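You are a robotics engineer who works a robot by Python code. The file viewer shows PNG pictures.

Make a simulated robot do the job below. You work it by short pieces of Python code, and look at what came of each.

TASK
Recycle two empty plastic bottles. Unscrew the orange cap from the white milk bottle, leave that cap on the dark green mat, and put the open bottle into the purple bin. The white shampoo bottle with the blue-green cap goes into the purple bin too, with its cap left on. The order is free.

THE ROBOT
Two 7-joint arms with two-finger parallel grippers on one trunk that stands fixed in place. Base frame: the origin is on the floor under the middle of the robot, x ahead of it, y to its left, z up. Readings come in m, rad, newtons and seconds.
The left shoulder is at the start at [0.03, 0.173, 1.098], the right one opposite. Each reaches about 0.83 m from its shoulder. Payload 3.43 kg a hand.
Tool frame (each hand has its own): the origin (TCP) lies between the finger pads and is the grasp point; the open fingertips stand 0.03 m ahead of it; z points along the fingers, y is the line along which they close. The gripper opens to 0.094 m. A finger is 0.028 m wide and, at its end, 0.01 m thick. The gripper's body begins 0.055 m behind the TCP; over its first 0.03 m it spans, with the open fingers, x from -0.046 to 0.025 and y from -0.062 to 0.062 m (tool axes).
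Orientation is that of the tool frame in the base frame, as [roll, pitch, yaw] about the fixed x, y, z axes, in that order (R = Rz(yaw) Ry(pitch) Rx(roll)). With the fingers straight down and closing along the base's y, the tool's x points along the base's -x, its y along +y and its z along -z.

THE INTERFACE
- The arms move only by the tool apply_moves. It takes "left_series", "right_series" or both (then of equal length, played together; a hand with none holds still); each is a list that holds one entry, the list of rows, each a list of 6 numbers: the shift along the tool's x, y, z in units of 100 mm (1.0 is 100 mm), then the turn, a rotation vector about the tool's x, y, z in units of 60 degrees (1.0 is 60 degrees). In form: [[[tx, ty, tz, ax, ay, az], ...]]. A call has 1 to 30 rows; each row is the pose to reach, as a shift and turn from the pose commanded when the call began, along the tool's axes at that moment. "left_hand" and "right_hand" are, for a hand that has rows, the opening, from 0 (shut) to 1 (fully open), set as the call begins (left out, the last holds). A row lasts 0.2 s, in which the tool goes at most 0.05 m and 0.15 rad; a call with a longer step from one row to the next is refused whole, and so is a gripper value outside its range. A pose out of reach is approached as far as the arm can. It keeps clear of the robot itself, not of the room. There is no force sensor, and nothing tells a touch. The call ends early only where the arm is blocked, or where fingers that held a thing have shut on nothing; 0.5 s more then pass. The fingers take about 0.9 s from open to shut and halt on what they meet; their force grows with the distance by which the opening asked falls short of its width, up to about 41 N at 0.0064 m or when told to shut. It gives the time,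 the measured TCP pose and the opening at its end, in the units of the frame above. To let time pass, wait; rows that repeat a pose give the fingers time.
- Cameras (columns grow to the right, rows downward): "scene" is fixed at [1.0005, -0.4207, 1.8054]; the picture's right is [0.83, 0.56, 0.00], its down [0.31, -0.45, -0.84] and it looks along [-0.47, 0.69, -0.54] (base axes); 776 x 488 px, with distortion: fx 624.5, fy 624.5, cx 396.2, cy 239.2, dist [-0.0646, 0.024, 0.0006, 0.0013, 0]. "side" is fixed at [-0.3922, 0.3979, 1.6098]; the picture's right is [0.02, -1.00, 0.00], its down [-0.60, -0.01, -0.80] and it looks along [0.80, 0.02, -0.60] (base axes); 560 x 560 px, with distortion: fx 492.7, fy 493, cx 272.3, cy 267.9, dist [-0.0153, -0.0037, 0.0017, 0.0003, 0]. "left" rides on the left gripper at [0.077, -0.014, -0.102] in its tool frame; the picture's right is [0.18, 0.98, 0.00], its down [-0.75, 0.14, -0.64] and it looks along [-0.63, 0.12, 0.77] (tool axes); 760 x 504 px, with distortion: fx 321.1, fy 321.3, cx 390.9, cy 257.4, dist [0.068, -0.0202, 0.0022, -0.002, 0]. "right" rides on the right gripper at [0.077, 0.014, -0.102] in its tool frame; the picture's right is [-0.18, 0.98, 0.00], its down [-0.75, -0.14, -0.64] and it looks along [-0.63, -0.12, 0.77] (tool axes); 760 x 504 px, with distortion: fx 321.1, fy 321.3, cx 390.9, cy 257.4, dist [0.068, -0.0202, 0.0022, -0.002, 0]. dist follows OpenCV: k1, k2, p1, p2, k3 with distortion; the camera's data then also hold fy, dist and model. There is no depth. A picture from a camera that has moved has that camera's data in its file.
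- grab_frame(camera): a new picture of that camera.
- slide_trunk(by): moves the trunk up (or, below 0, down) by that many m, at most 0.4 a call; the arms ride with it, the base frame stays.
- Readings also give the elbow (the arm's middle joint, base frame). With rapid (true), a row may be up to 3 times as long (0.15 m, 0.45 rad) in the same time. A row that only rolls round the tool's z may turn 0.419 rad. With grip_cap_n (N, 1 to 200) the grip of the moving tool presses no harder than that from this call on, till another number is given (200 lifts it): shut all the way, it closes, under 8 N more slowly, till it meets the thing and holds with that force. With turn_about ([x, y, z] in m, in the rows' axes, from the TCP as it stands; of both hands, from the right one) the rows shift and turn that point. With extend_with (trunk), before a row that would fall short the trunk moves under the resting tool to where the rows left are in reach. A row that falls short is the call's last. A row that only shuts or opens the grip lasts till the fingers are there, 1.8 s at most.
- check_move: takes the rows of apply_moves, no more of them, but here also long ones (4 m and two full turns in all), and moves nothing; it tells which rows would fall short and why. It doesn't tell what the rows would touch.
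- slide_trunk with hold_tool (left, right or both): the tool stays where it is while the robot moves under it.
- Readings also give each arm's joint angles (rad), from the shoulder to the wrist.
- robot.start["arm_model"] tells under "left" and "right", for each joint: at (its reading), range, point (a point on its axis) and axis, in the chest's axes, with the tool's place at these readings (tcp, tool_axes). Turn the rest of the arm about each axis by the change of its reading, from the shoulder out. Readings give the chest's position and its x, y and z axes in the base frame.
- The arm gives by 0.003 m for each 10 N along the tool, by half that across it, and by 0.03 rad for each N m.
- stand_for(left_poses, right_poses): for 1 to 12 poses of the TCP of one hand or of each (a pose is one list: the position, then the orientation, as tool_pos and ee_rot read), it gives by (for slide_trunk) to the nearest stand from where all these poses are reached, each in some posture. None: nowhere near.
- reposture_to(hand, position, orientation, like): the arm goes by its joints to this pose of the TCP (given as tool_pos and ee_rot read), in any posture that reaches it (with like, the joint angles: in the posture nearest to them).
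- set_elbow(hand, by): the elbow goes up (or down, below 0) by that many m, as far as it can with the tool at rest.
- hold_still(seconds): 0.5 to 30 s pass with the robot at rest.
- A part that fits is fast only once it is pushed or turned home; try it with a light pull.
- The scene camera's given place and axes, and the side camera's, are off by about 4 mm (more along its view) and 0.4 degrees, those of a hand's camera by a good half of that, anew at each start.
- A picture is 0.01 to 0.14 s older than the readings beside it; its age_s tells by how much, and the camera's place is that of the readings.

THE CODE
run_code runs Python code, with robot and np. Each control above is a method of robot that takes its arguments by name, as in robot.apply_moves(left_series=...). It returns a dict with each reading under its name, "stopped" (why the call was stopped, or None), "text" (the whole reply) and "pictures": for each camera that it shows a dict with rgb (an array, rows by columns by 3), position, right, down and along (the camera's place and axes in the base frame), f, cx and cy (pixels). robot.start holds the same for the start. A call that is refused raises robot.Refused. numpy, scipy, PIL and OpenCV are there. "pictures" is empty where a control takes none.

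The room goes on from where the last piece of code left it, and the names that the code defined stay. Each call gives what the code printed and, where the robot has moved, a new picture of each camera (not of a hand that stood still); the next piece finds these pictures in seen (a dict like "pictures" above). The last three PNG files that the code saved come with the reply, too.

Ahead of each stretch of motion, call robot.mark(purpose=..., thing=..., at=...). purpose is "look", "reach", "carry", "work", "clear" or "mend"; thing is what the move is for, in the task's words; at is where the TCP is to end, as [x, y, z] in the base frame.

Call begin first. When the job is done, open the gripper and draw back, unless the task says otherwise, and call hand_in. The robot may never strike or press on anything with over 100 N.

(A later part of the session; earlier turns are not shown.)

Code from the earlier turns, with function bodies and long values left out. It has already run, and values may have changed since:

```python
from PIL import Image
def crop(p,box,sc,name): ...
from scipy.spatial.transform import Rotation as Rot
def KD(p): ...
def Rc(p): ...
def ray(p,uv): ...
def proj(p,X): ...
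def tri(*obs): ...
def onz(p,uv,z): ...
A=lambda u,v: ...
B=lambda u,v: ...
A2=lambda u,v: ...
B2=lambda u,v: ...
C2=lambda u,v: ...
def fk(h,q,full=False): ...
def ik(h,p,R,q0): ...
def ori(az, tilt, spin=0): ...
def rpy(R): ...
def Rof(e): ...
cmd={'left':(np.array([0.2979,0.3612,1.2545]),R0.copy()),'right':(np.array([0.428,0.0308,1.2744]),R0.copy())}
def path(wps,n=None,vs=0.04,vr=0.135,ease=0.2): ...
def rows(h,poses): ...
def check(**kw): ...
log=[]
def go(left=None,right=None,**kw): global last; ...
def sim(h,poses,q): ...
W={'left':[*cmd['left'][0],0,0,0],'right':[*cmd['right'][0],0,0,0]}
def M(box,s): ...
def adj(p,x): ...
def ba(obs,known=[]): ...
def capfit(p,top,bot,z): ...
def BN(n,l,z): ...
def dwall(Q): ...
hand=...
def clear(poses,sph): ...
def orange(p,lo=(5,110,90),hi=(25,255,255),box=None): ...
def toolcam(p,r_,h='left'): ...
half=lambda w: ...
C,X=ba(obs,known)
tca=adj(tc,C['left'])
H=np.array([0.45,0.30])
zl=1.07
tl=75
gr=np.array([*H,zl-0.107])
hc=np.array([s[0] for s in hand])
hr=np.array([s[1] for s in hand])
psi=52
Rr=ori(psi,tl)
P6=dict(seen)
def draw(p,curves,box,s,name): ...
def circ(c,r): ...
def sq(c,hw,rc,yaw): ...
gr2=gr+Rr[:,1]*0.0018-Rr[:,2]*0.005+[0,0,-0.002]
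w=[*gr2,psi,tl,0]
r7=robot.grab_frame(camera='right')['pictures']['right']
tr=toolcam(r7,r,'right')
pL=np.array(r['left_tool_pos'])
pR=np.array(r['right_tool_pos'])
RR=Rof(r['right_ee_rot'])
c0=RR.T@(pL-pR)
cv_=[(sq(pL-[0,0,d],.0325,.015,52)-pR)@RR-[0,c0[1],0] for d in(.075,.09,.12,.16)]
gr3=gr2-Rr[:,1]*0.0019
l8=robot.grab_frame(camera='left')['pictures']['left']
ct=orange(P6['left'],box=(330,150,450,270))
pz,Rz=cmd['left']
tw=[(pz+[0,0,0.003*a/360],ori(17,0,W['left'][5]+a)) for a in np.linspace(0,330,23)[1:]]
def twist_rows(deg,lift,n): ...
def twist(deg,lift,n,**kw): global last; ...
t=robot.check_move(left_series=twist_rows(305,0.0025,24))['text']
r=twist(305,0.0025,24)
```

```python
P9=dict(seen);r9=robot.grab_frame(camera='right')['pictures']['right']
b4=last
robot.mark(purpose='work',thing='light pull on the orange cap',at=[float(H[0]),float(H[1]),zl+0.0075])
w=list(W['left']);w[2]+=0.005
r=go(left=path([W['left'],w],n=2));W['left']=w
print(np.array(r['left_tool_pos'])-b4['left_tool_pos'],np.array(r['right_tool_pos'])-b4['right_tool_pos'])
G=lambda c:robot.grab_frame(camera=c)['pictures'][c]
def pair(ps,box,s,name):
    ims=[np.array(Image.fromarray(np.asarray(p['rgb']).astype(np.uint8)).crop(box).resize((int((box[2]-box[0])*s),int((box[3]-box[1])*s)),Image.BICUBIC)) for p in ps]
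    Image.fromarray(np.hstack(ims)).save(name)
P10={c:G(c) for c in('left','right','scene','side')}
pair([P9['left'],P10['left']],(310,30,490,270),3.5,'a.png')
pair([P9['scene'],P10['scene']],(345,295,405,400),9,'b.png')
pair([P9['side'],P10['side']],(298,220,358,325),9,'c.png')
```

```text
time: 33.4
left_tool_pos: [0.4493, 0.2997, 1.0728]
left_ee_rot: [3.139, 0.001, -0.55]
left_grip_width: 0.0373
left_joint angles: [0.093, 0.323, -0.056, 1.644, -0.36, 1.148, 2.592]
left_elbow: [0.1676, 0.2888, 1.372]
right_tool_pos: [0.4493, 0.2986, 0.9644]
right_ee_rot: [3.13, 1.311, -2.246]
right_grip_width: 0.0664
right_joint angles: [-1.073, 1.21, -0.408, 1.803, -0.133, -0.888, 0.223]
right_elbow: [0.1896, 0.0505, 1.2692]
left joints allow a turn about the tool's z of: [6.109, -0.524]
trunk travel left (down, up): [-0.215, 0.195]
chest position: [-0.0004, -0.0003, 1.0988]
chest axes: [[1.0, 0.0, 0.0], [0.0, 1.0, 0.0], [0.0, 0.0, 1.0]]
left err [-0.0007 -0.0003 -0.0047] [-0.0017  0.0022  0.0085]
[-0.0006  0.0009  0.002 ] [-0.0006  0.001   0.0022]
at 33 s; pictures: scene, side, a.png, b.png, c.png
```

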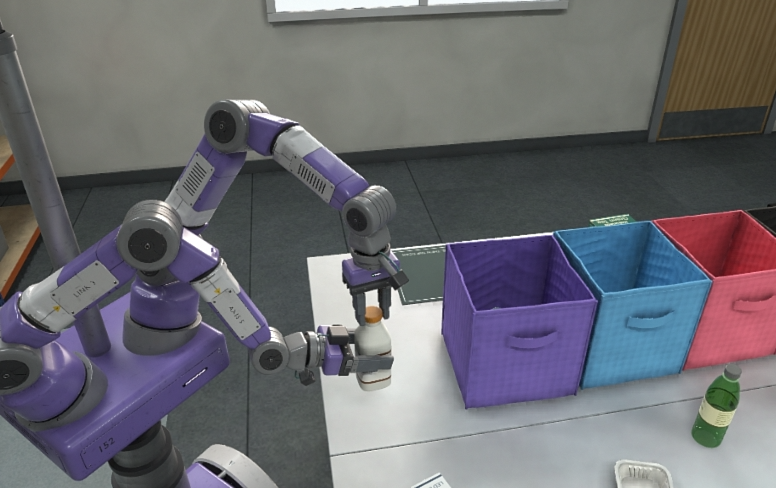

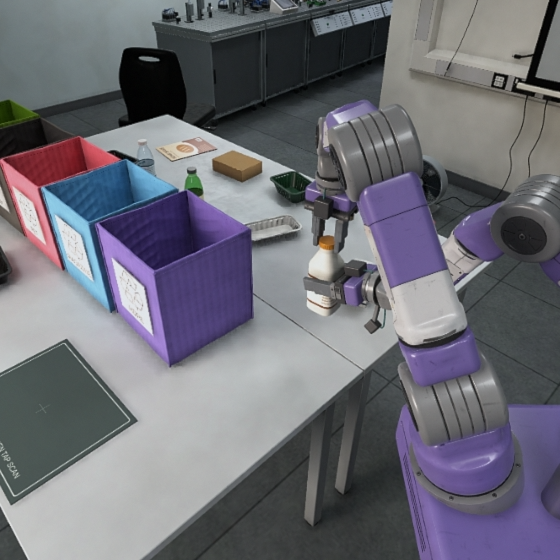

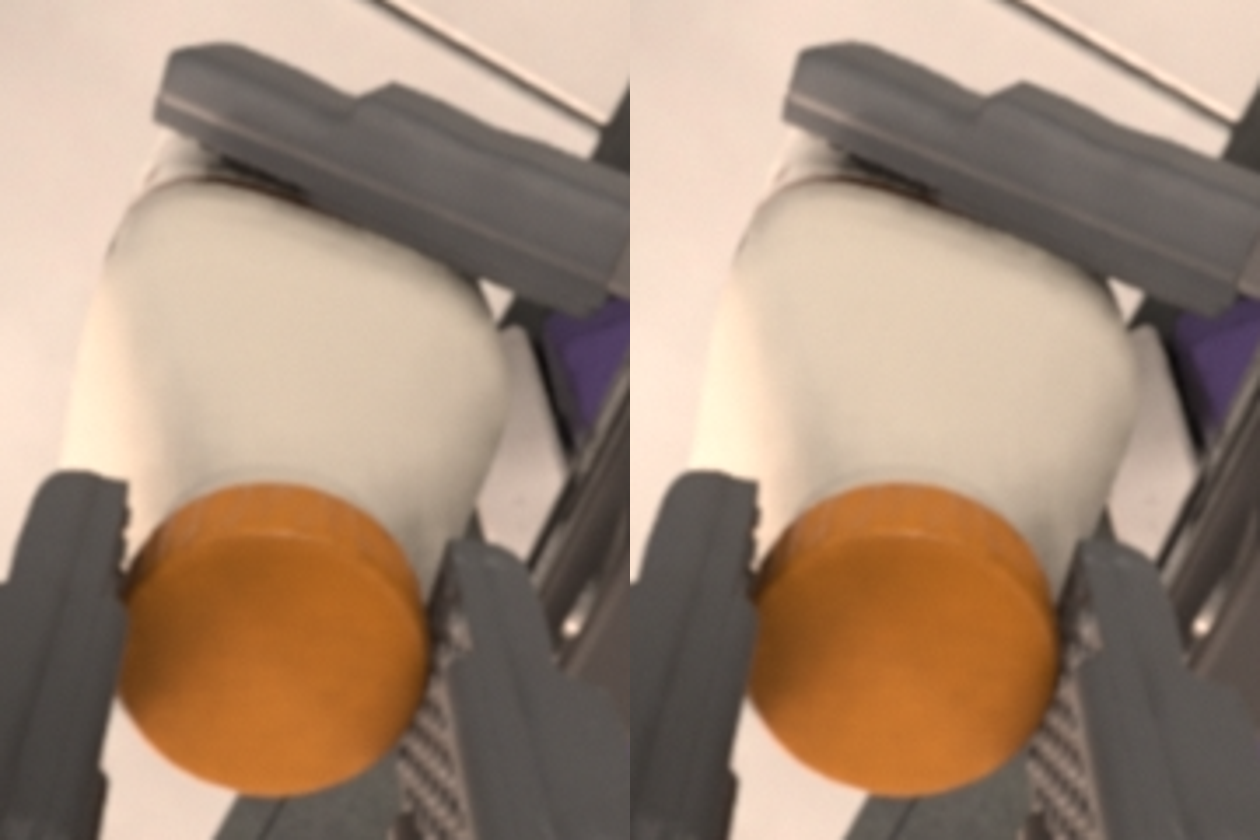

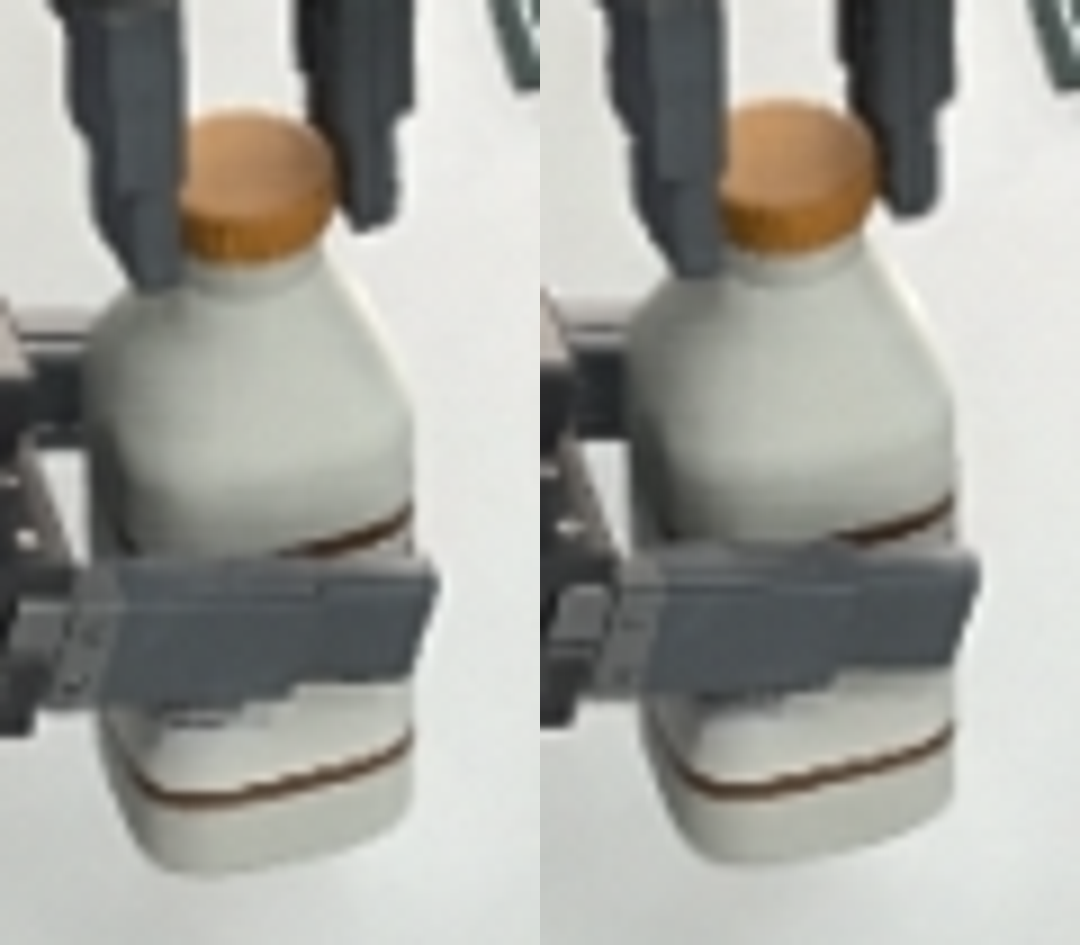

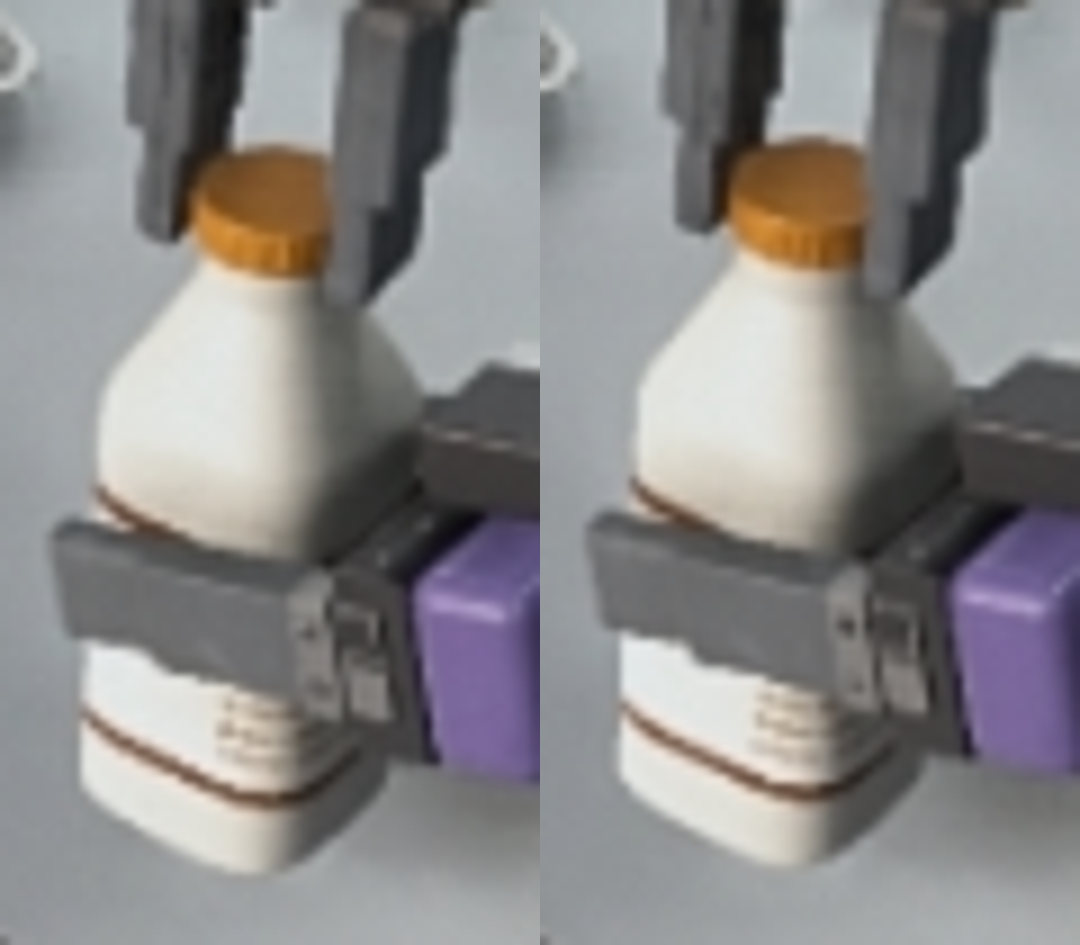

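```python
n=17;u=(np.arange(n)+.5)/n;v=np.minimum(1,np.minimum(u/0.2,(1-u)/0.2)*0.8+0.2);s=np.cumsum(v)/v.sum()
print(np.diff(np.r_[0,s]).max()*np.radians(305))
rw=[[0,0,0.05,0,0,0.]]*2+[[0,0,0.05,0,0,float(305/60*x)] for x in s]
t=robot.check_move(left_series=[rw])['text'];print(t);assert 'every row' in t
robot.mark(purpose='work',thing='regrip the orange cap to unscrew it further',at=[float(H[0]),float(H[1]),zl+0.0025])
r=robot.apply_moves(left_series=[rw],left_hand=0.62);last=r;log.append(r);print(r['text'])
w=list(W['left']);w[2]-=0.005;w[5]-=305;W['left']=w;cmd['left']=(np.array(w[:3]),ori(*w[3:]))
l11=G('left');ct=orange(l11,box=(320,150,460,280));print(ct.min(0),ct.max(0))
print(capfit(tca,[u for u in ct if u[1]>220],None,0.014))
```

```text
0.3717967202789894
every row is in reach
time: 37.7
left_tool_pos: [0.4503, 0.3009, 1.0714]
left_ee_rot: [-3.138, 0.001, 0.397]
left_grip_width: 0.0583
left_joint angles: [0.705, 0.41, 0.754, 1.642, -0.663, 1.272, -2.51]
left_elbow: [0.1639, 0.3456, 1.3386]
right_tool_pos: [0.4479, 0.297, 0.9615]
right_ee_rot: [3.137, 1.307, -2.238]
right_grip_width: 0.0664
right_joint angles: [-1.072, 1.213, -0.41, 1.806, -0.131, -0.892, 0.222]
right_elbow: [0.1942, 0.0516, 1.2684]
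left joints allow a turn about the tool's z of: [0.524, -5.76]
trunk travel left (down, up): [-0.215, 0.195]
chest position: [0.0, 0.0003, 1.0971]
chest axes: [[1.0, 0.0, -0.0001], [0.0, 1.0, 0.0], [0.0001, 0.0, 1.0]]
[343. 169.] [433. 258.]
(array([-0.0011,  0.0006,  0.0182]), None, np.float64(0.0006016116145888366))
at 38 s; pictures: scene, right, left, side
```

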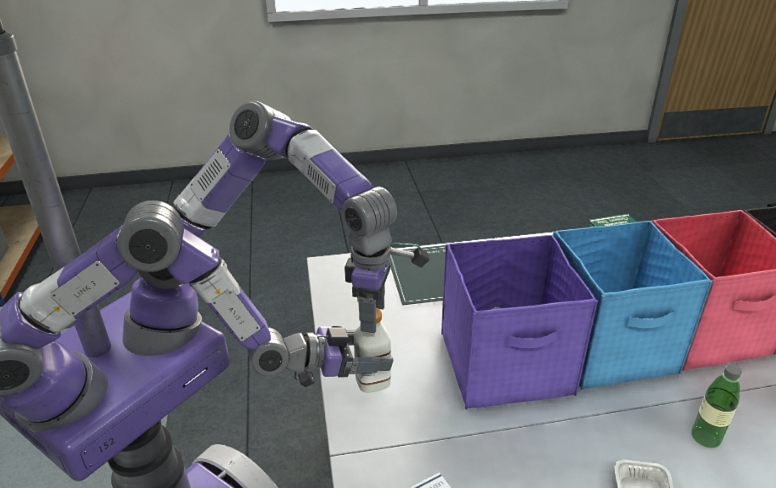

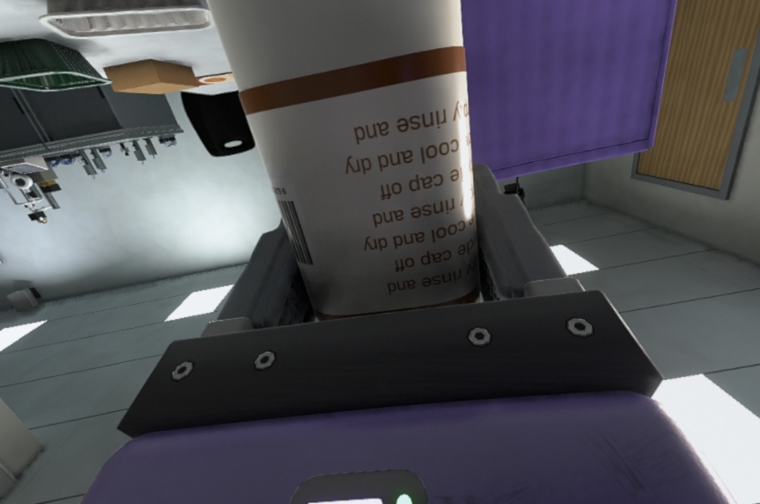

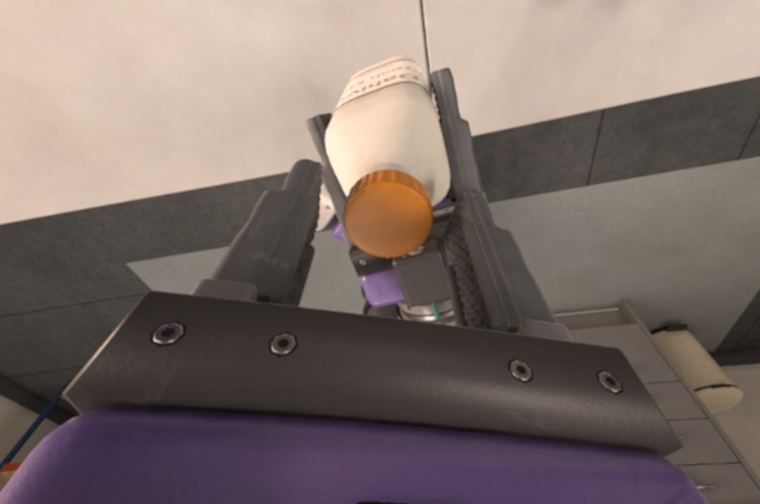

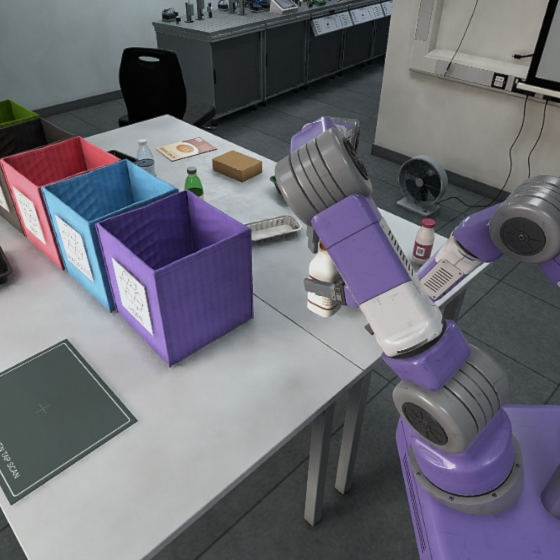

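```python
robot.mark(purpose='work',thing='unscrew the orange cap',at=[float(H[0]),float(H[1]),zl+0.0097])
r=go(left=[cmd['left']],left_hand=0.0,grip_cap_n=32);b4=r
assert 0.033<r['left_grip_width']<0.042
tr_=twist_rows(250,0.0022,17)[0];tr_+=[[0,0,-0.047,0,0,tr_[-1][5]],[0,0,-0.072,0,0,tr_[-1][5]]]
r=robot.apply_moves(left_series=[tr_]);last=r;log.append(r);print(r['text'])
w=list(W['left']);w[2]+=0.0072;w[5]+=250;W['left']=w;cmd['left']=(np.array(w[:3]),ori(*w[3:]))
print(np.array(r['left_tool_pos'])-b4['left_tool_pos'],np.array(r['right_tool_pos'])-b4['right_tool_pos'])
P12={c:G(c) for c in('left','right','scene','side')}
pair([P9['scene'],P12['scene']],(345,295,405,400),9,'b.png')
pair([P9['side'],P12['side']],(298,220,358,325),9,'c.png')
```

```text
time: 38.8
left_tool_pos: [0.4504, 0.3006, 1.0715]
left_ee_rot: [-3.137, 0.001, 0.405]
left_grip_width: 0.0378
left_joint angles: [0.703, 0.41, 0.752, 1.641, -0.661, 1.272, -2.503]
left_elbow: [0.1606, 0.3453, 1.3408]
right_tool_pos: [0.4478, 0.2971, 0.9615]
right_ee_rot: [3.14, 1.308, -2.234]
right_grip_width: 0.0664
right_joint angles: [-1.073, 1.213, -0.41, 1.806, -0.131, -0.892, 0.22]
right_elbow: [0.1913, 0.0521, 1.2672]
left joints allow a turn about the tool's z of: [0.524, -5.76]
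trunk travel left (down, up): [-0.215, 0.195]
chest position: [-0.0001, 0.0003, 1.0971]
chest axes: [[1.0, 0.0, 0.0], [0.0, 1.0, 0.0], [0.0, 0.0, 1.0]]
left err [ 0.0004  0.0006 -0.001 ] [0.0038 0.0027 0.0036]
time: 43.1
left_tool_pos: [0.4503, 0.2999, 1.0796]
left_ee_rot: [3.139, -0.002, -1.518]
left_grip_width: 0.0378
left_joint angles: [0.157, 0.318, 0.035, 1.628, -0.387, 1.18, 1.646]
left_elbow: [0.162, 0.2951, 1.3664]
right_tool_pos: [0.4479, 0.297, 0.9614]
right_ee_rot: [3.137, 1.307, -2.24]
right_grip_width: 0.0664
right_joint angles: [-1.072, 1.211, -0.41, 1.808, -0.131, -0.892, 0.222]
right_elbow: [0.1923, 0.0521, 1.2675]
left joints allow a turn about the tool's z of: [4.887, -1.396]
trunk travel left (down, up): [-0.215, 0.195]
chest position: [-0.0001, 0.0003, 1.0969]
chest axes: [[1.0, 0.0, 0.0], [0.0, 1.0, 0.0], [0.0, 0.0, 1.0]]
[-0.0001 -0.0007  0.0081] [ 0.0001 -0.0001 -0.0001]
at 43 s; pictures: scene, left, side, b.png, c.png
```

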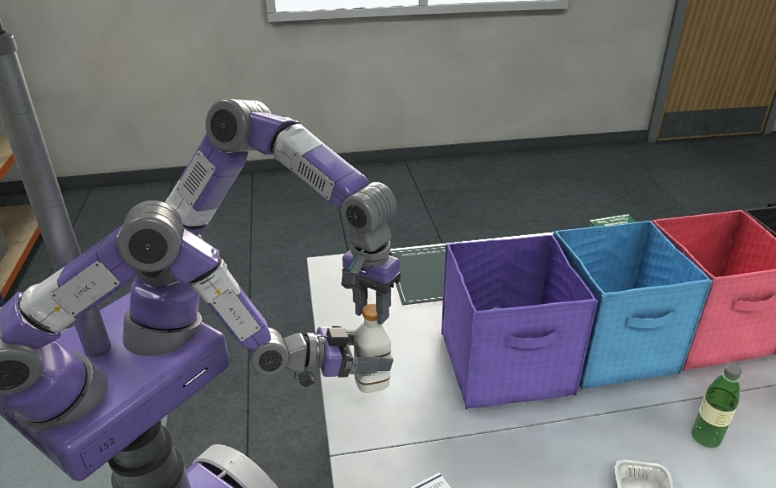

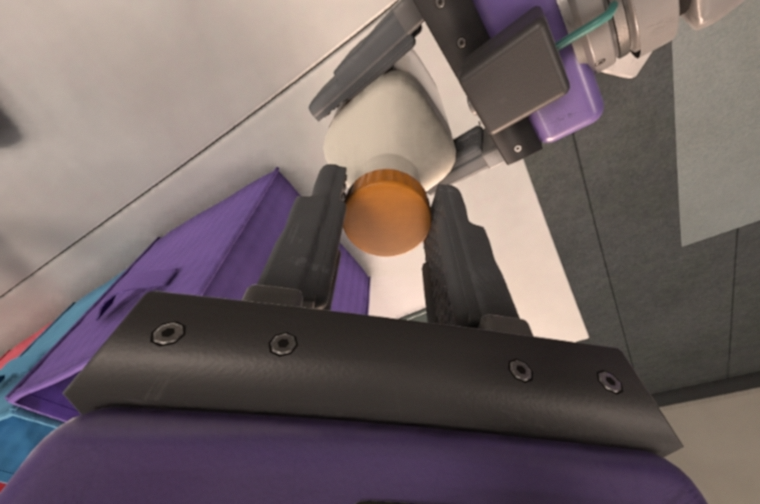

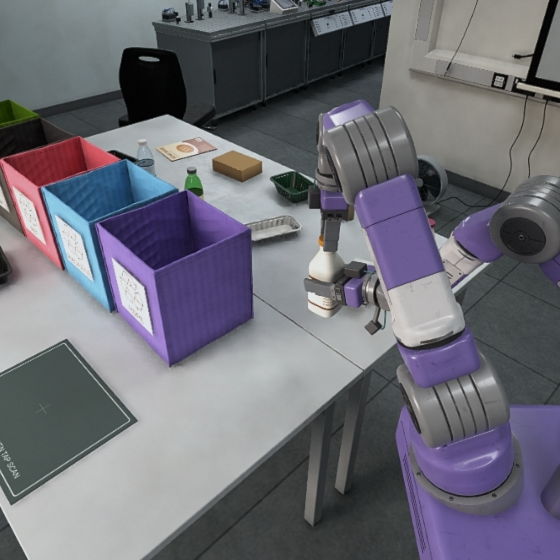

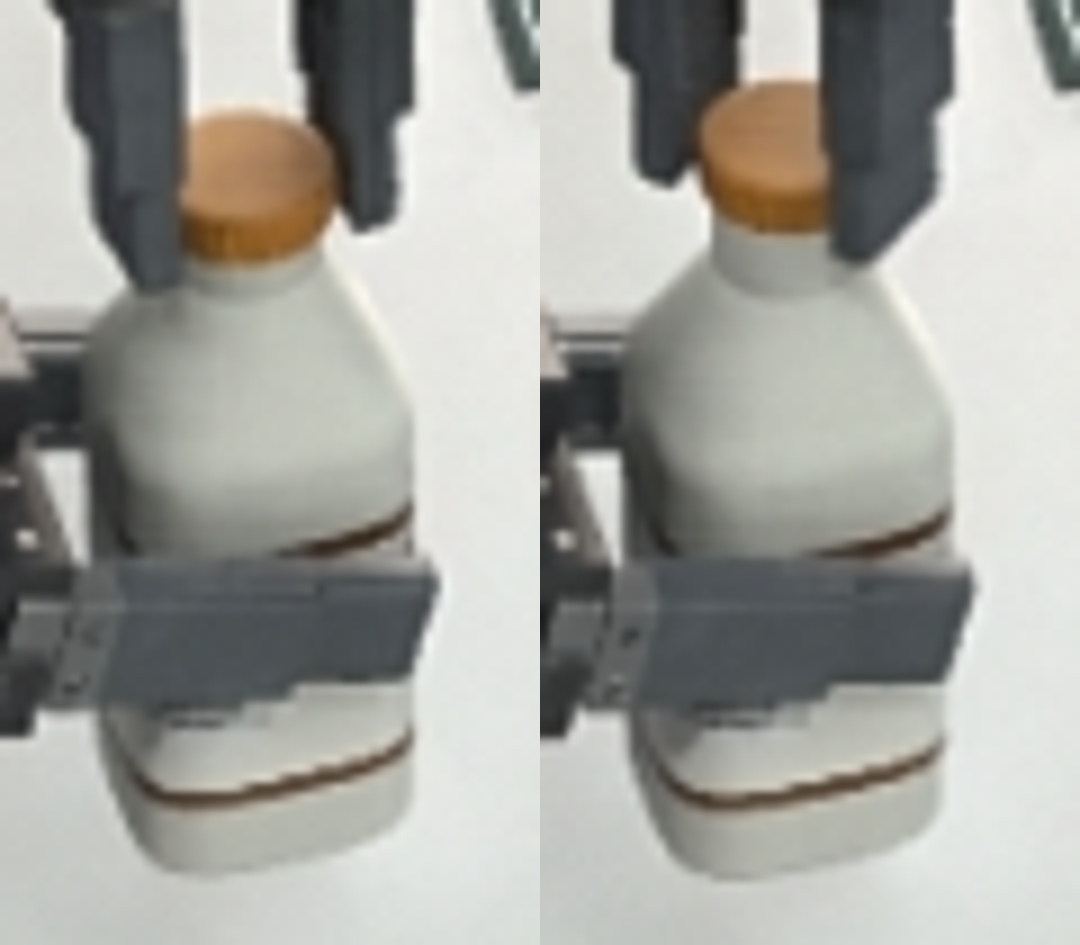

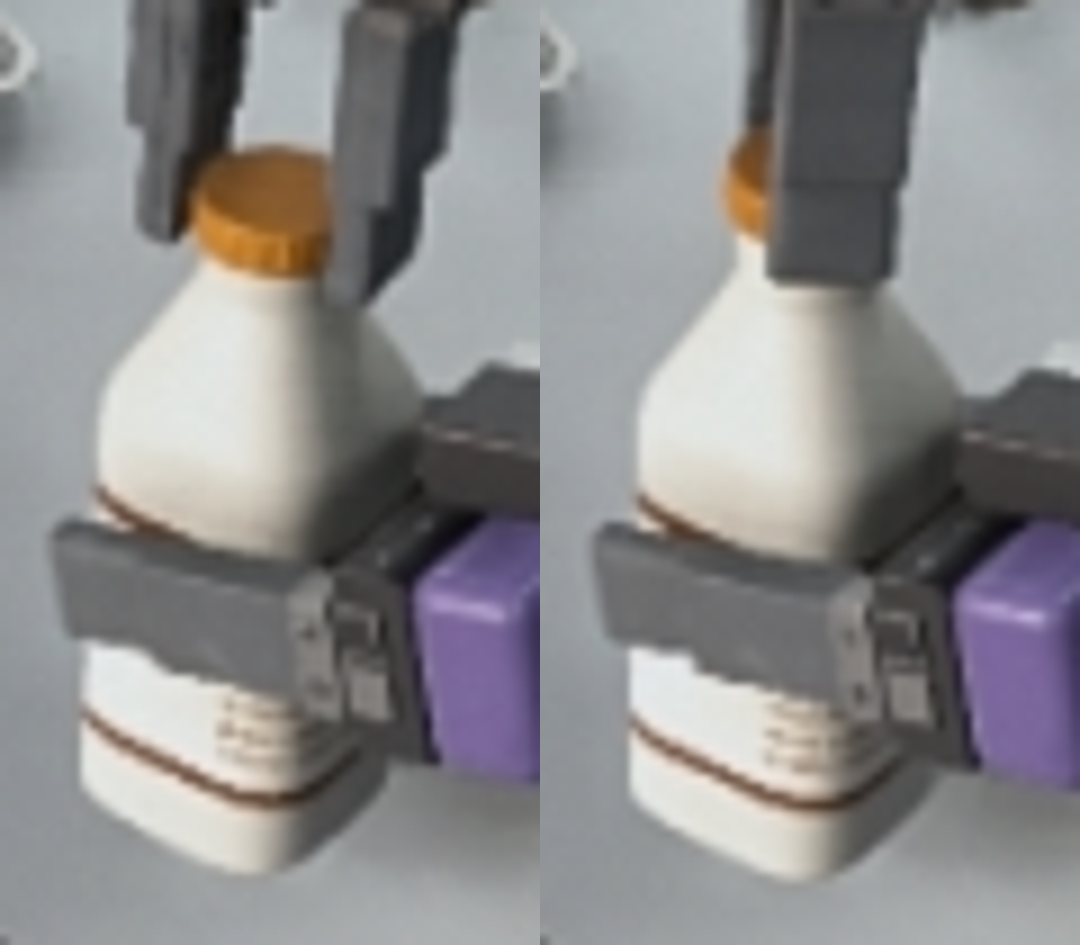

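```python
print(W['left'])
mt=[0.251,0.779,0.7565,70,14,0]
wps=[W['left'],[0.45,0.30,1.10,17,0,76],[0.425,0.335,1.125,23,0,68],[0.30,0.54,1.06,52,4,30],[0.252,0.745,0.86,69,13,3],[0.251,0.777,0.785,70,14,0],mt]
p5=path(wps,vs=0.042,ease=0.25);print(len(p5),clear(p5,hand).min());print(np.array([p for p,_ in p5[:7]]))
print(max(np.linalg.norm(p-0.205*R[:,2]-[0.03,0.1734,1.098]) for p,R in p5))
t=robot.check_move(left_series=rows('left',p5))['text'];print(t);assert 'every row' in t and clear(p5,hand).min()>0.05
robot.mark(purpose='carry',thing='orange cap onto the dark green mat',at=mt[:3])
r=go(left=p5);W['left']=mt
```

```text
[np.float64(0.45), np.float64(0.3), 1.0797, 17, 0, 76]
22 0.0770892291784612
[[0.45   0.3    1.091 ]
 [0.4481 0.3026 1.1075]
 [0.4368 0.3182 1.1202]
 [0.4204 0.3417 1.1249]
 [0.4003 0.3706 1.1217]
 [0.377  0.4039 1.1143]
 [0.3546 0.437  1.1039]]
0.611915603427531
every row is in reach
time: 47.8
left_tool_pos: [0.2516, 0.78, 0.756]
left_ee_rot: [-3.14, 0.247, -1.916]
left_grip_width: 0.0378
left_joint angles: [1.196, 1.185, -0.117, 0.611, -0.014, 0.77, 0.012]
left_elbow: [0.1429, 0.4774, 1.0805]
right_tool_pos: [0.4479, 0.2972, 0.9614]
right_ee_rot: [3.137, 1.307, -2.239]
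right_grip_width: 0.0664
right_joint angles: [-1.072, 1.211, -0.41, 1.806, -0.131, -0.892, 0.222]
right_elbow: [0.1923, 0.0521, 1.2675]
left joints allow a turn about the tool's z of: [3.142, -3.142]
trunk travel left (down, up): [-0.215, 0.195]
chest position: [0.0, 0.0005, 1.097]
chest axes: [[1.0, 0.0, -0.0001], [0.0, 1.0, -0.0002], [0.0001, 0.0002, 1.0]]
left err [ 0.0006  0.001  -0.0005] [ 0.002  -0.0024  0.0035]
at 48 s; pictures: scene, left, side
```

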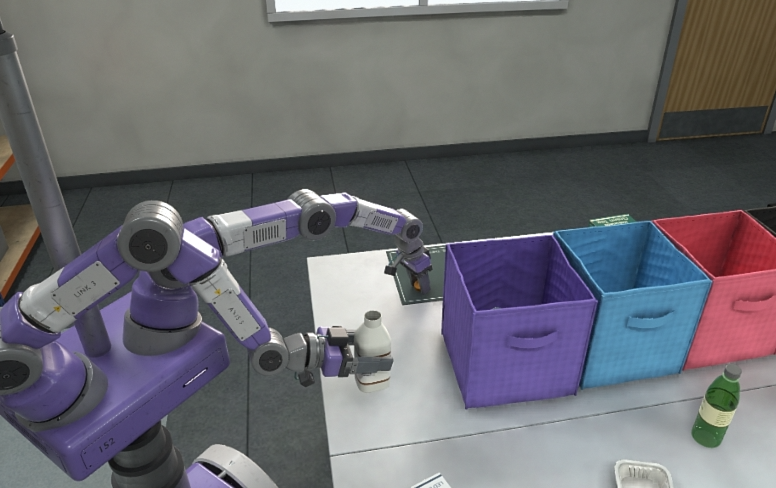

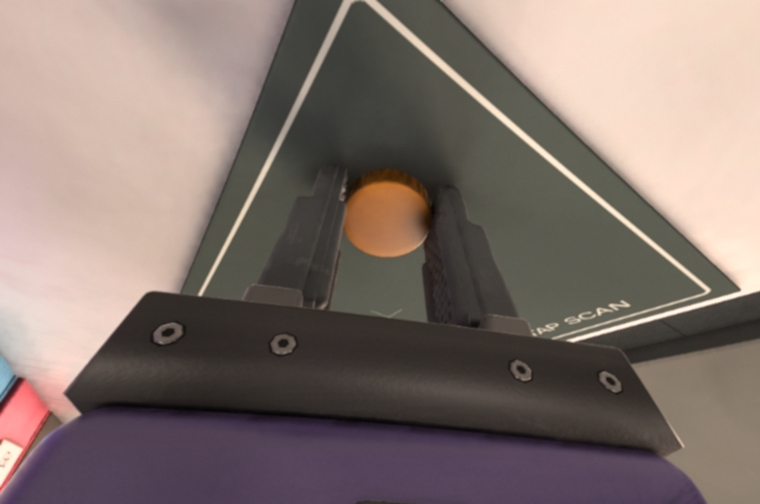

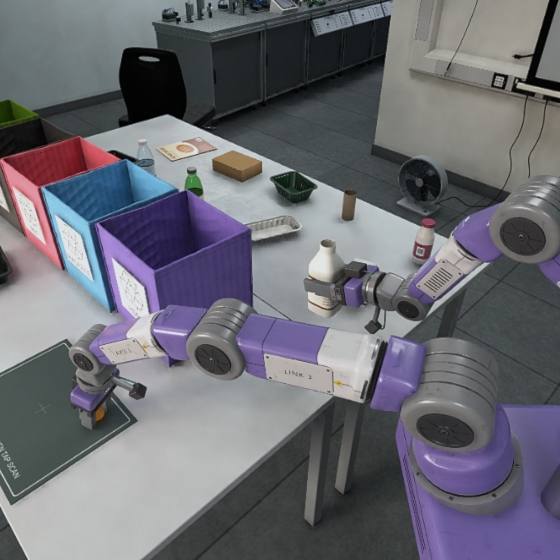

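```python
P13=dict(seen);l13=adj(P13['left'],C['left'])
for z in(0.717,0.721,0.725):
    a,b,c,d=[onz(l13,u,z)[:2] for u in((294,2),(181,290),(440,2),(738,287))]
    t=np.linalg.solve(np.c_[b-a,c-d],c-a);print(z,a+t[0]*(b-a),onz(l13,(386,316),z),d)
print(X['m1'],X['mx'])
crop(P13['scene'],(345,295,405,400),9,'a.png');crop(P13['side'],(298,220,358,325),9,'b.png')
```

```text
0.717 [0.2514 0.6966] [0.2797 0.924  0.717 ] [0.0545 0.8944]
0.721 [0.2507 0.6962] [0.278  0.9158 0.721 ] [0.0605 0.8872]
0.725 [0.25   0.6959] [0.2763 0.9077 0.725 ] [0.0666 0.8801]
[0.251  0.6979 0.7209] [0.2775 0.9153 0.7198]
at 48 s; pictures: a.png, b.png
```

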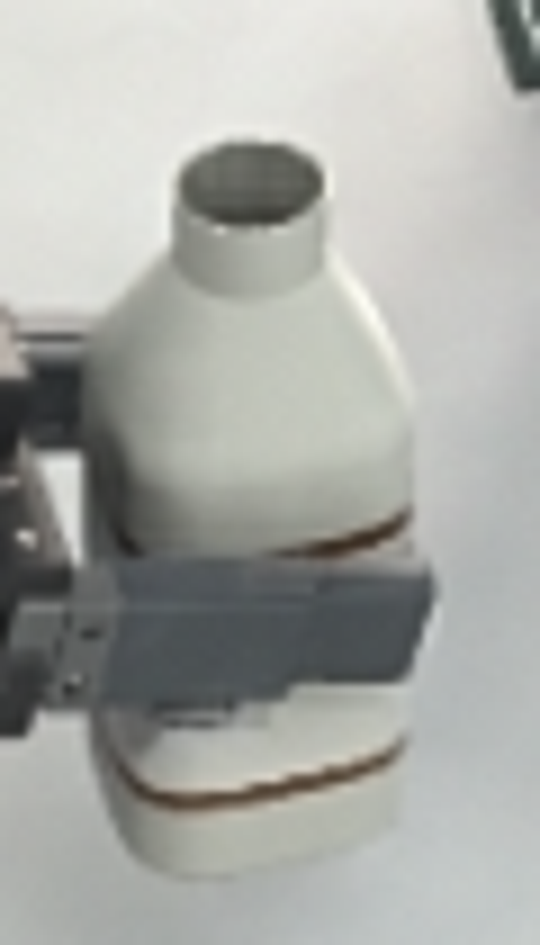

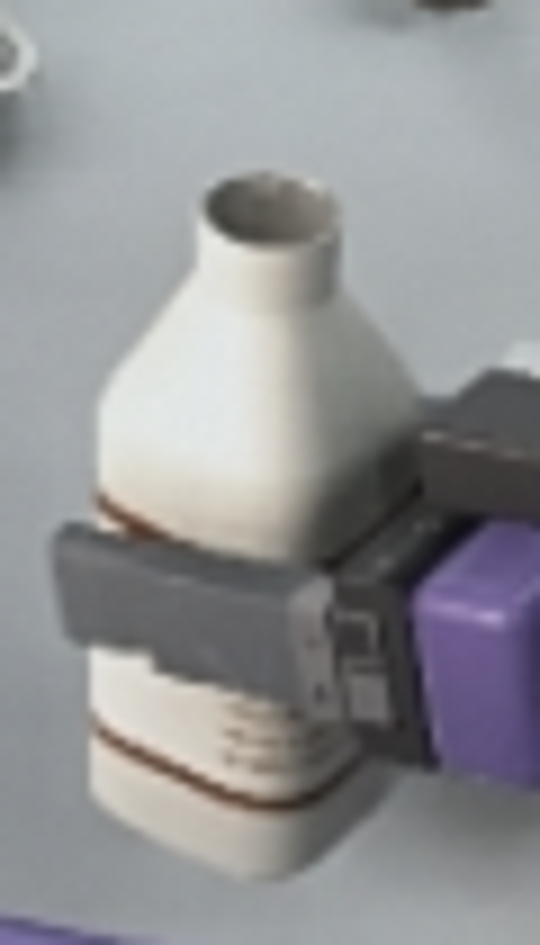

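```python
nk,e=tri((adj(P13['scene'],C['scene']),M((345,295),9)(251,183)),(adj(P13['side'],C['side']),M((298,220),9)(271,209)));print(nk,e)
neck=np.array([0.4503,0.3005,1.052])
Rn=ori(30,22);gn=neck+[0,0,-0.008]-Rn[:,2]*0.0225;pn=gn-Rn[:,2]*0.05
wps=[W['left'],[0.250,0.772,0.80,70,14,0],[0.252,0.735,0.89,68,14,0],[0.30,0.53,1.10,52,18,0],[0.395,0.335,1.145,34,22,0],[*pn,30,22,0]]
p6=path(wps,vs=0.044,ease=0.22);print(len(p6),clear(p6,hand).min())
bs=np.array([neck-[0,0,d] for d in(0.008,0.06,0.1)]);br=np.array([0.019,0.045,0.06])
print(np.array([(np.linalg.norm((p+hc@R.T)[:,None]-bs[None],axis=2)-hr[:,None]-br[None]).min() for p,R in p6]))
t=robot.check_move(left_series=rows('left',p6))['text'];print(t);assert 'every row' in t and clear(p6,hand).min()>0.05
robot.mark(purpose='clear',thing='orange cap',at=mt[:3])
go(left=[cmd['left']],left_hand=0.65)
robot.mark(purpose='reach',thing='neck of the open milk bottle',at=list(map(float,gn)))
r=go(left=p6);W['left']=wps[-1]
```

```text
[0.4506 0.2992 1.052 ] [0.0003, 0.0003]
21 0.08322007501663413
[0.3574 0.3512 0.3423 0.3305 0.3164 0.3028 0.2907 0.2805 0.2689 0.2516 0.2304 0.2039 0.1721 0.1419 0.1107 0.0808 0.0592 0.0492 0.0382 0.0322 0.031 ]
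every row is in reach
time: 48.5
left_tool_pos: [0.2514, 0.78, 0.7561]
left_ee_rot: [-3.141, 0.249, -1.922]
left_grip_width: 0.0607
left_joint angles: [1.197, 1.187, -0.113, 0.607, -0.016, 0.771, 0.002]
left_elbow: [0.1384, 0.4802, 1.0801]
right_tool_pos: [0.4478, 0.2971, 0.9614]
right_ee_rot: [3.137, 1.307, -2.239]
right_grip_width: 0.0664
right_joint angles: [-1.072, 1.211, -0.41, 1.806, -0.131, -0.892, 0.222]
right_elbow: [0.1923, 0.0521, 1.2675]
left joints allow a turn about the tool's z of: [3.142, -3.142]
trunk travel left (down, up): [-0.215, 0.195]
chest position: [-0.0001, 0.0003, 1.0971]
chest axes: [[1.0, 0.0, 0.0], [0.0, 1.0, 0.0], [0.0, 0.0, 1.0]]
left err [ 0.0004  0.001  -0.0004] [ 0.0042 -0.0021 -0.0023]
time: 53.1
left_tool_pos: [0.4273, 0.2859, 1.1104]
left_ee_rot: [3.141, 0.383, -2.621]
left_grip_width: 0.0607
left_joint angles: [0.339, 0.047, 0.349, 2.002, -0.738, 0.866, 0.894]
left_elbow: [0.0791, 0.286, 1.3972]
right_tool_pos: [0.4479, 0.2971, 0.9615]
right_ee_rot: [3.137, 1.307, -2.24]
right_grip_width: 0.0664
right_joint angles: [-1.072, 1.211, -0.41, 1.806, -0.131, -0.892, 0.222]
right_elbow: [0.1923, 0.0521, 1.2675]
left joints allow a turn about the tool's z of: [3.84, -2.094]
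trunk travel left (down, up): [-0.215, 0.195]
chest position: [0.0, 0.0004, 1.0971]
chest axes: [[1.0, 0.0, -0.0001], [0.0, 1.0, -0.0001], [0.0001, 0.0001, 1.0]]
left err [ 0.0005 -0.001  -0.0008] [-0.      0.0011 -0.0028]
at 53 s; pictures: scene, left, side
```

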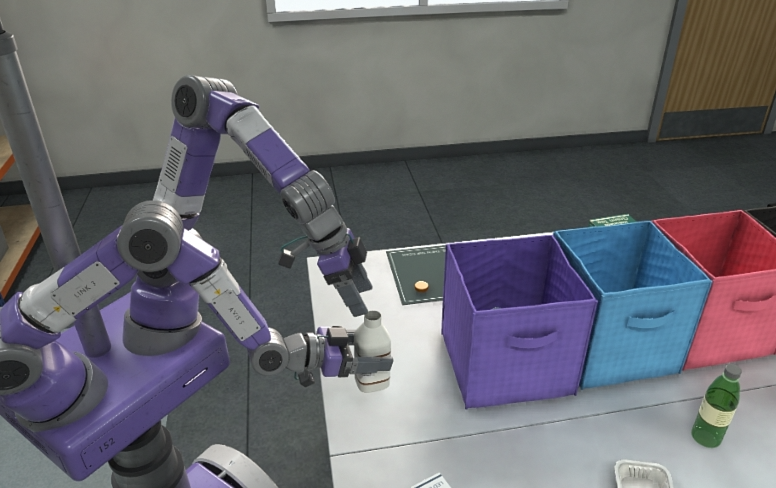

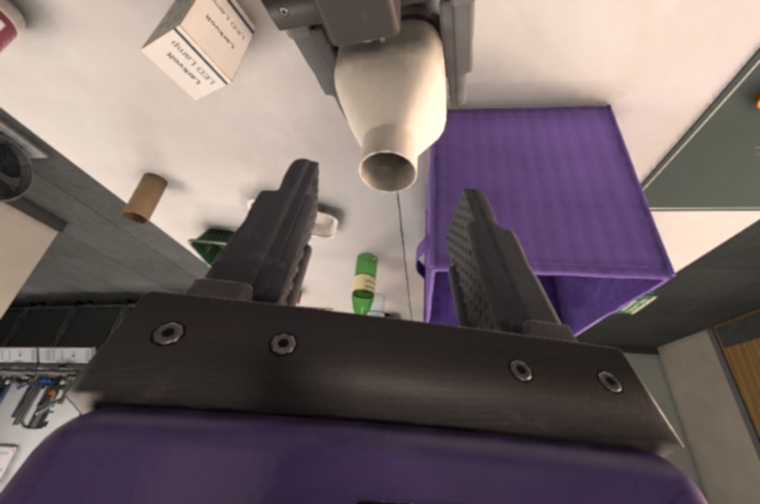

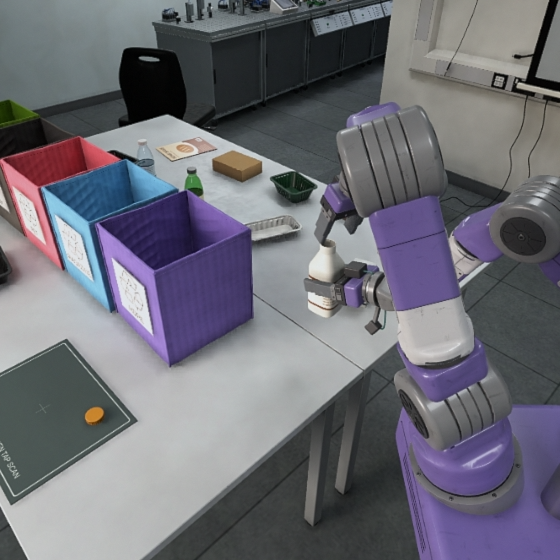

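```python
P14=dict(seen);l14=adj(P14['left'],C['left'])
draw(l14,[circ(neck,.0165),circ(neck-[0,0,.018],.0165)],(320,80,460,210),7,'a.png')
print(Rof(last['left_ee_rot']).T@(P14['left']['position']-last['left_tool_pos']))
crop(P14['scene'],(465,285,535,325),12,'b.png')
print(onz(adj(P14['scene'],C['scene']),(497,306.5),0.915))
```

```text
[ 0.0771 -0.0141 -0.1029]
[0.5661 0.6121 0.915 ]
at 53 s; pictures: a.png, b.png
```

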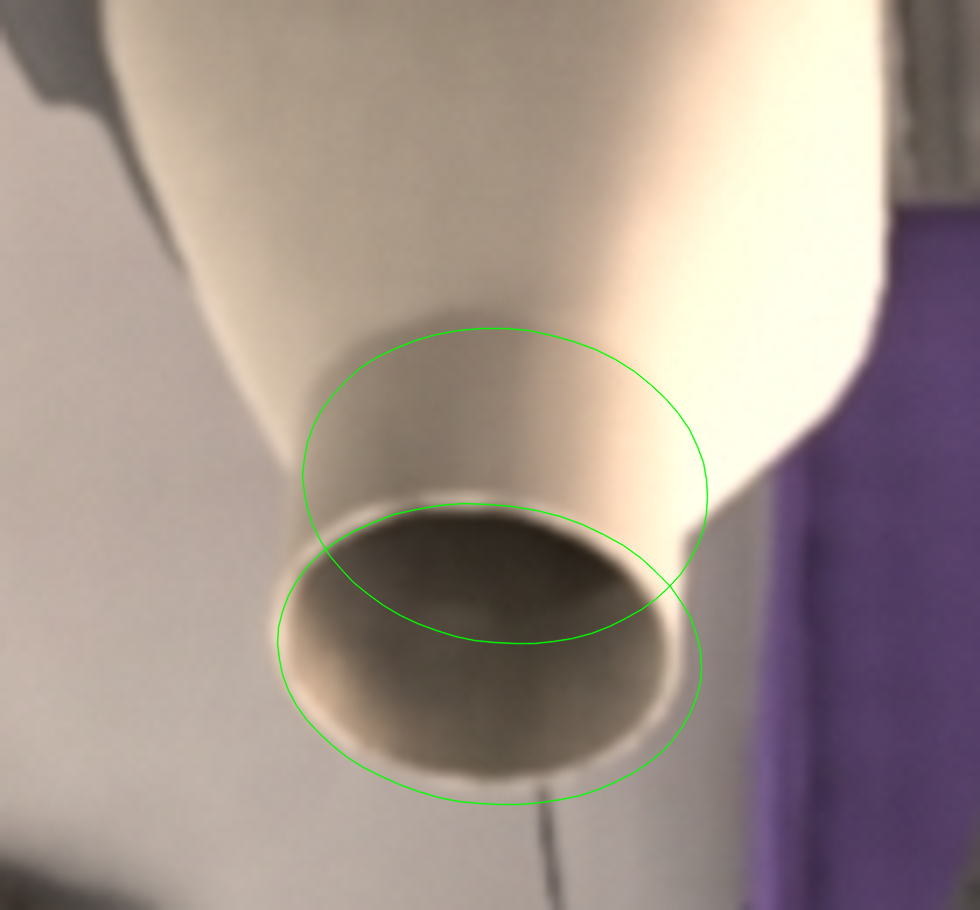

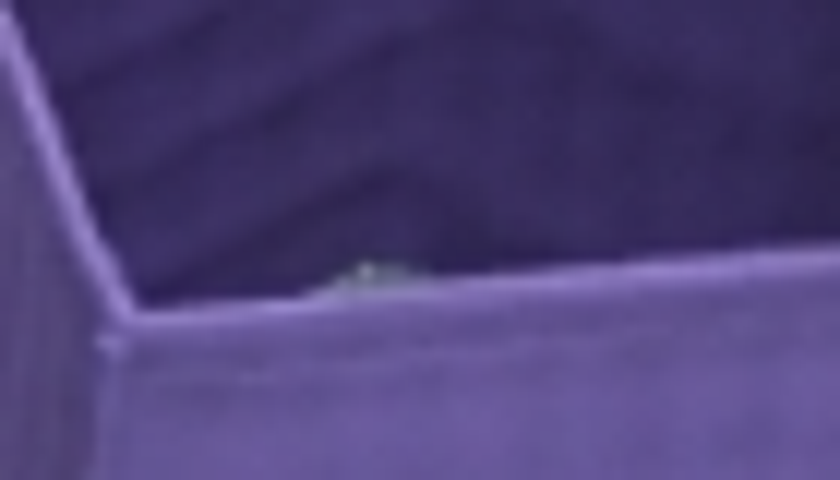

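```python
neck=np.array([0.4502,0.2996,1.052])
Rn=ori(42,22);gn=neck+[0,0,-0.0075]-Rn[:,2]*0.0225
w=[*gn,42,22,0]
robot.mark(purpose='reach',thing='neck of the open milk bottle',at=list(map(float,gn)))
r=go(left=path([W['left'],w],vs=0.02));W['left']=w
assert np.linalg.norm(np.array(r['left_tool_pos'])-gn)<0.004
r=go(left=[cmd['left']],left_hand=0.0,grip_cap_n=20)
```

```text
time: 54.2
left_tool_pos: [0.4429, 0.2944, 1.0625]
left_ee_rot: [3.135, 0.383, -2.411]
left_grip_width: 0.0607
left_joint angles: [0.377, 0.192, 0.386, 1.998, -0.929, 0.866, 1.262]
left_elbow: [0.1224, 0.3004, 1.3838]
right_tool_pos: [0.4478, 0.2971, 0.9615]
right_ee_rot: [3.137, 1.307, -2.239]
right_grip_width: 0.0664
right_joint angles: [-1.072, 1.211, -0.41, 1.806, -0.131, -0.892, 0.222]
right_elbow: [0.1923, 0.0521, 1.2675]
left joints allow a turn about the tool's z of: [4.363, -1.745]
trunk travel left (down, up): [-0.215, 0.195]
chest position: [-0.0002, 0.0004, 1.0971]
chest axes: [[1.0, 0.0, 0.0001], [0.0, 1.0, -0.0001], [-0.0001, 0.0001, 1.0]]
left err [-0.001   0.0004 -0.0029] [0.0039 0.0048 0.    ]
time: 56.5
left_tool_pos: [0.4426, 0.2941, 1.0658]
left_ee_rot: [3.141, 0.381, -2.412]
left_grip_width: 0.0293
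left_joint angles: [0.377, 0.19, 0.384, 1.998, -0.927, 0.862, 1.26]
left_elbow: [0.1202, 0.2985, 1.3816]
right_tool_pos: [0.4476, 0.2973, 0.9614]
right_ee_rot: [-3.141, 1.308, -2.231]
right_grip_width: 0.0646
right_joint angles: [-1.073, 1.213, -0.41, 1.806, -0.129, -0.892, 0.22]
right_elbow: [0.1944, 0.0496, 1.2694]
left joints allow a turn about the tool's z of: [4.363, -1.745]
trunk travel left (down, up): [-0.215, 0.195]
chest position: [-0.0001, 0.0003, 1.0971]
chest axes: [[1.0, 0.0, 0.0], [0.0, 1.0, 0.0], [0.0, 0.0, 1.0]]
left err [-0.0013  0.0001  0.0004] [-0.0016  0.0026 -0.0032]
at 57 s; pictures: scene, left, side
```

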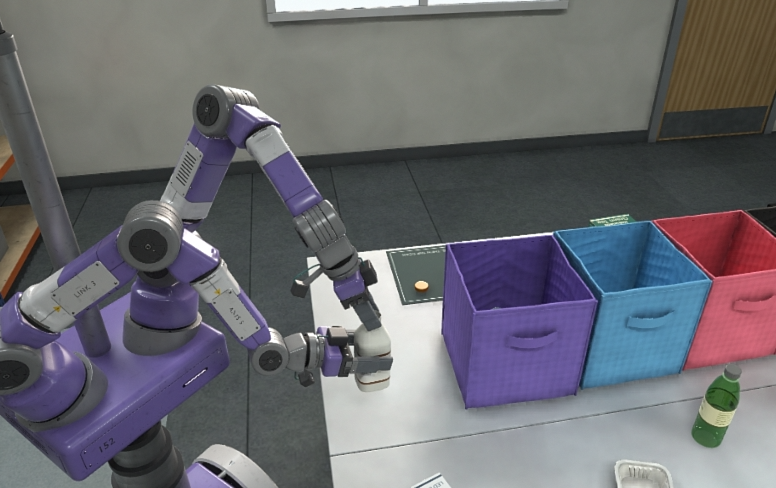

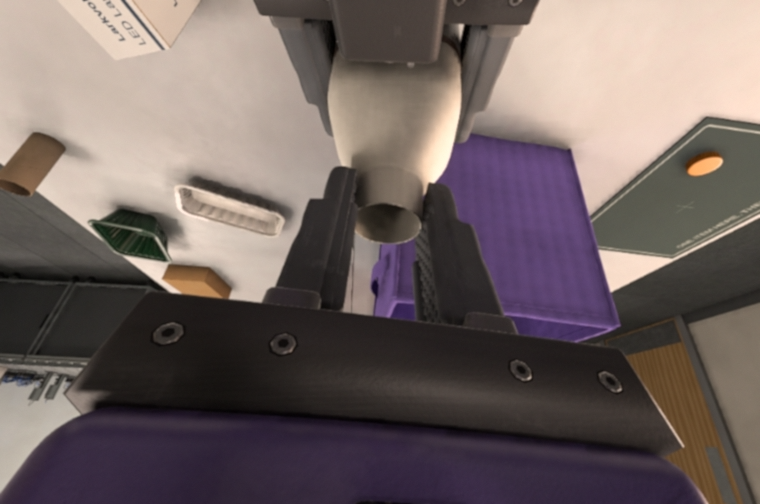

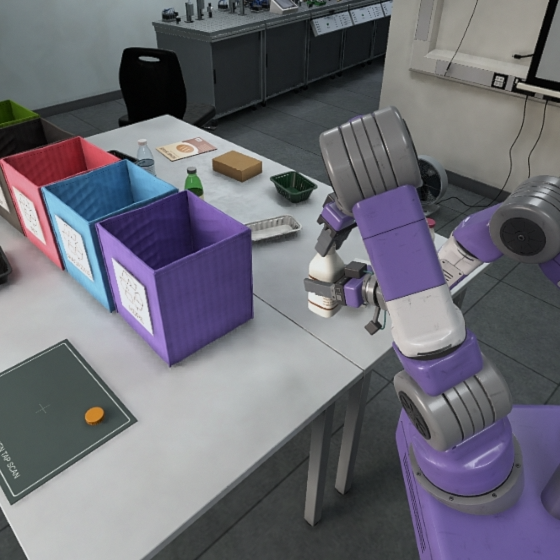

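```python
pb=gr3-Rr[:,2]*0.11+[0.01,-0.012,0]
w=[*pb,psi,tl,0];p7=path([W['right'],[*(gr3-Rr[:,2]*0.07),psi,tl,0],w],vs=0.035)
t=robot.check_move(right_series=rows('right',p7))['text'];print(t);assert 'every row' in t
robot.mark(purpose='clear',thing='body of the white milk bottle',at=list(map(float,pb)))
go(right=[cmd['right']],right_hand=1.0)
r=go(right=p7);W['right']=w
botm=[(Rn.T@(neck-[0,0,d]-gn),0.043) for d in np.linspace(0.055,0.16,8)]
wps=[W['left'],[*BN(0.43,-0.14,1.175),42,33,0],[*BN(0.53,-0.04,1.245),42,50,0],[*BN(0.63,0.014,1.17),42.5,45,0],[*BN(0.68,0.019,1.04),42.5,28,0],[*BN(0.686,0.019,0.961),42.5,22,0]]
p8=path(wps,vs=0.042,ease=0.25)
print(len(p8));print(clear(p8,hand));print(clear(p8,botm));check(left=p8)
```

```text
every row is in reach
time: 57.3
left_tool_pos: [0.4424, 0.2943, 1.0658]
left_ee_rot: [3.141, 0.381, -2.412]
left_grip_width: 0.0294
left_joint angles: [0.377, 0.188, 0.384, 1.998, -0.927, 0.864, 1.26]
left_elbow: [0.1202, 0.2985, 1.3816]
right_tool_pos: [0.4477, 0.2973, 0.9614]
right_ee_rot: [-3.139, 1.308, -2.229]
right_grip_width: 0.0935
right_joint angles: [-1.073, 1.213, -0.41, 1.806, -0.129, -0.892, 0.218]
right_elbow: [0.1939, 0.0524, 1.2663]
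right joints allow a turn about the tool's z of: [5.236, -1.222]
trunk travel left (down, up): [-0.215, 0.195]
chest position: [-0.0001, 0.0003, 1.0971]
chest axes: [[1.0, 0.0, 0.0], [0.0, 1.0, 0.0], [0.0, 0.0, 1.0]]
right err [ 0.0006  0.0012 -0.0009] [-0.0012  0.0001  0.0025]
time: 58.7
left_tool_pos: [0.4425, 0.2944, 1.0657]
left_ee_rot: [3.141, 0.381, -2.412]
left_grip_width: 0.0294
left_joint angles: [0.377, 0.188, 0.384, 1.998, -0.927, 0.864, 1.26]
left_elbow: [0.1202, 0.2985, 1.3816]
right_tool_pos: [0.39, 0.199, 0.9918]
right_ee_rot: [-3.137, 1.306, -2.229]
right_grip_width: 0.0935
right_joint angles: [-1.107, 0.981, -0.475, 2.272, -0.201, -1.134, 0.185]
right_elbow: [0.1706, 0.007, 1.3273]
right joints allow a turn about the tool's z of: [5.236, -1.571]
trunk travel left (down, up): [-0.215, 0.195]
chest position: [-0.0001, 0.0005, 1.0969]
chest axes: [[1.0, 0.0, 0.0], [0.0, 1.0, -0.0002], [0.0, 0.0002, 1.0]]
right err [-0.0017 -0.0014  0.001 ] [-0.0031  0.0009  0.0006]
20
[0.1912 0.1917 0.1933 0.1965 0.2009 0.2047 0.2094 0.2141 0.2147 0.2004 0.1772 0.1522 0.1235 0.0876 0.0527 0.0271 0.0213 0.0212 0.0142 0.0124]
[0.1575 0.1487 0.1353 0.1161 0.0894 0.057  0.0345 0.0331 0.0445 0.0452 0.0444 0.049  0.0378 0.0352 0.0344 0.0344 0.0344 0.0344 0.0344 0.0344]
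every row is in reach
at 59 s; pictures: scene, right, side
```

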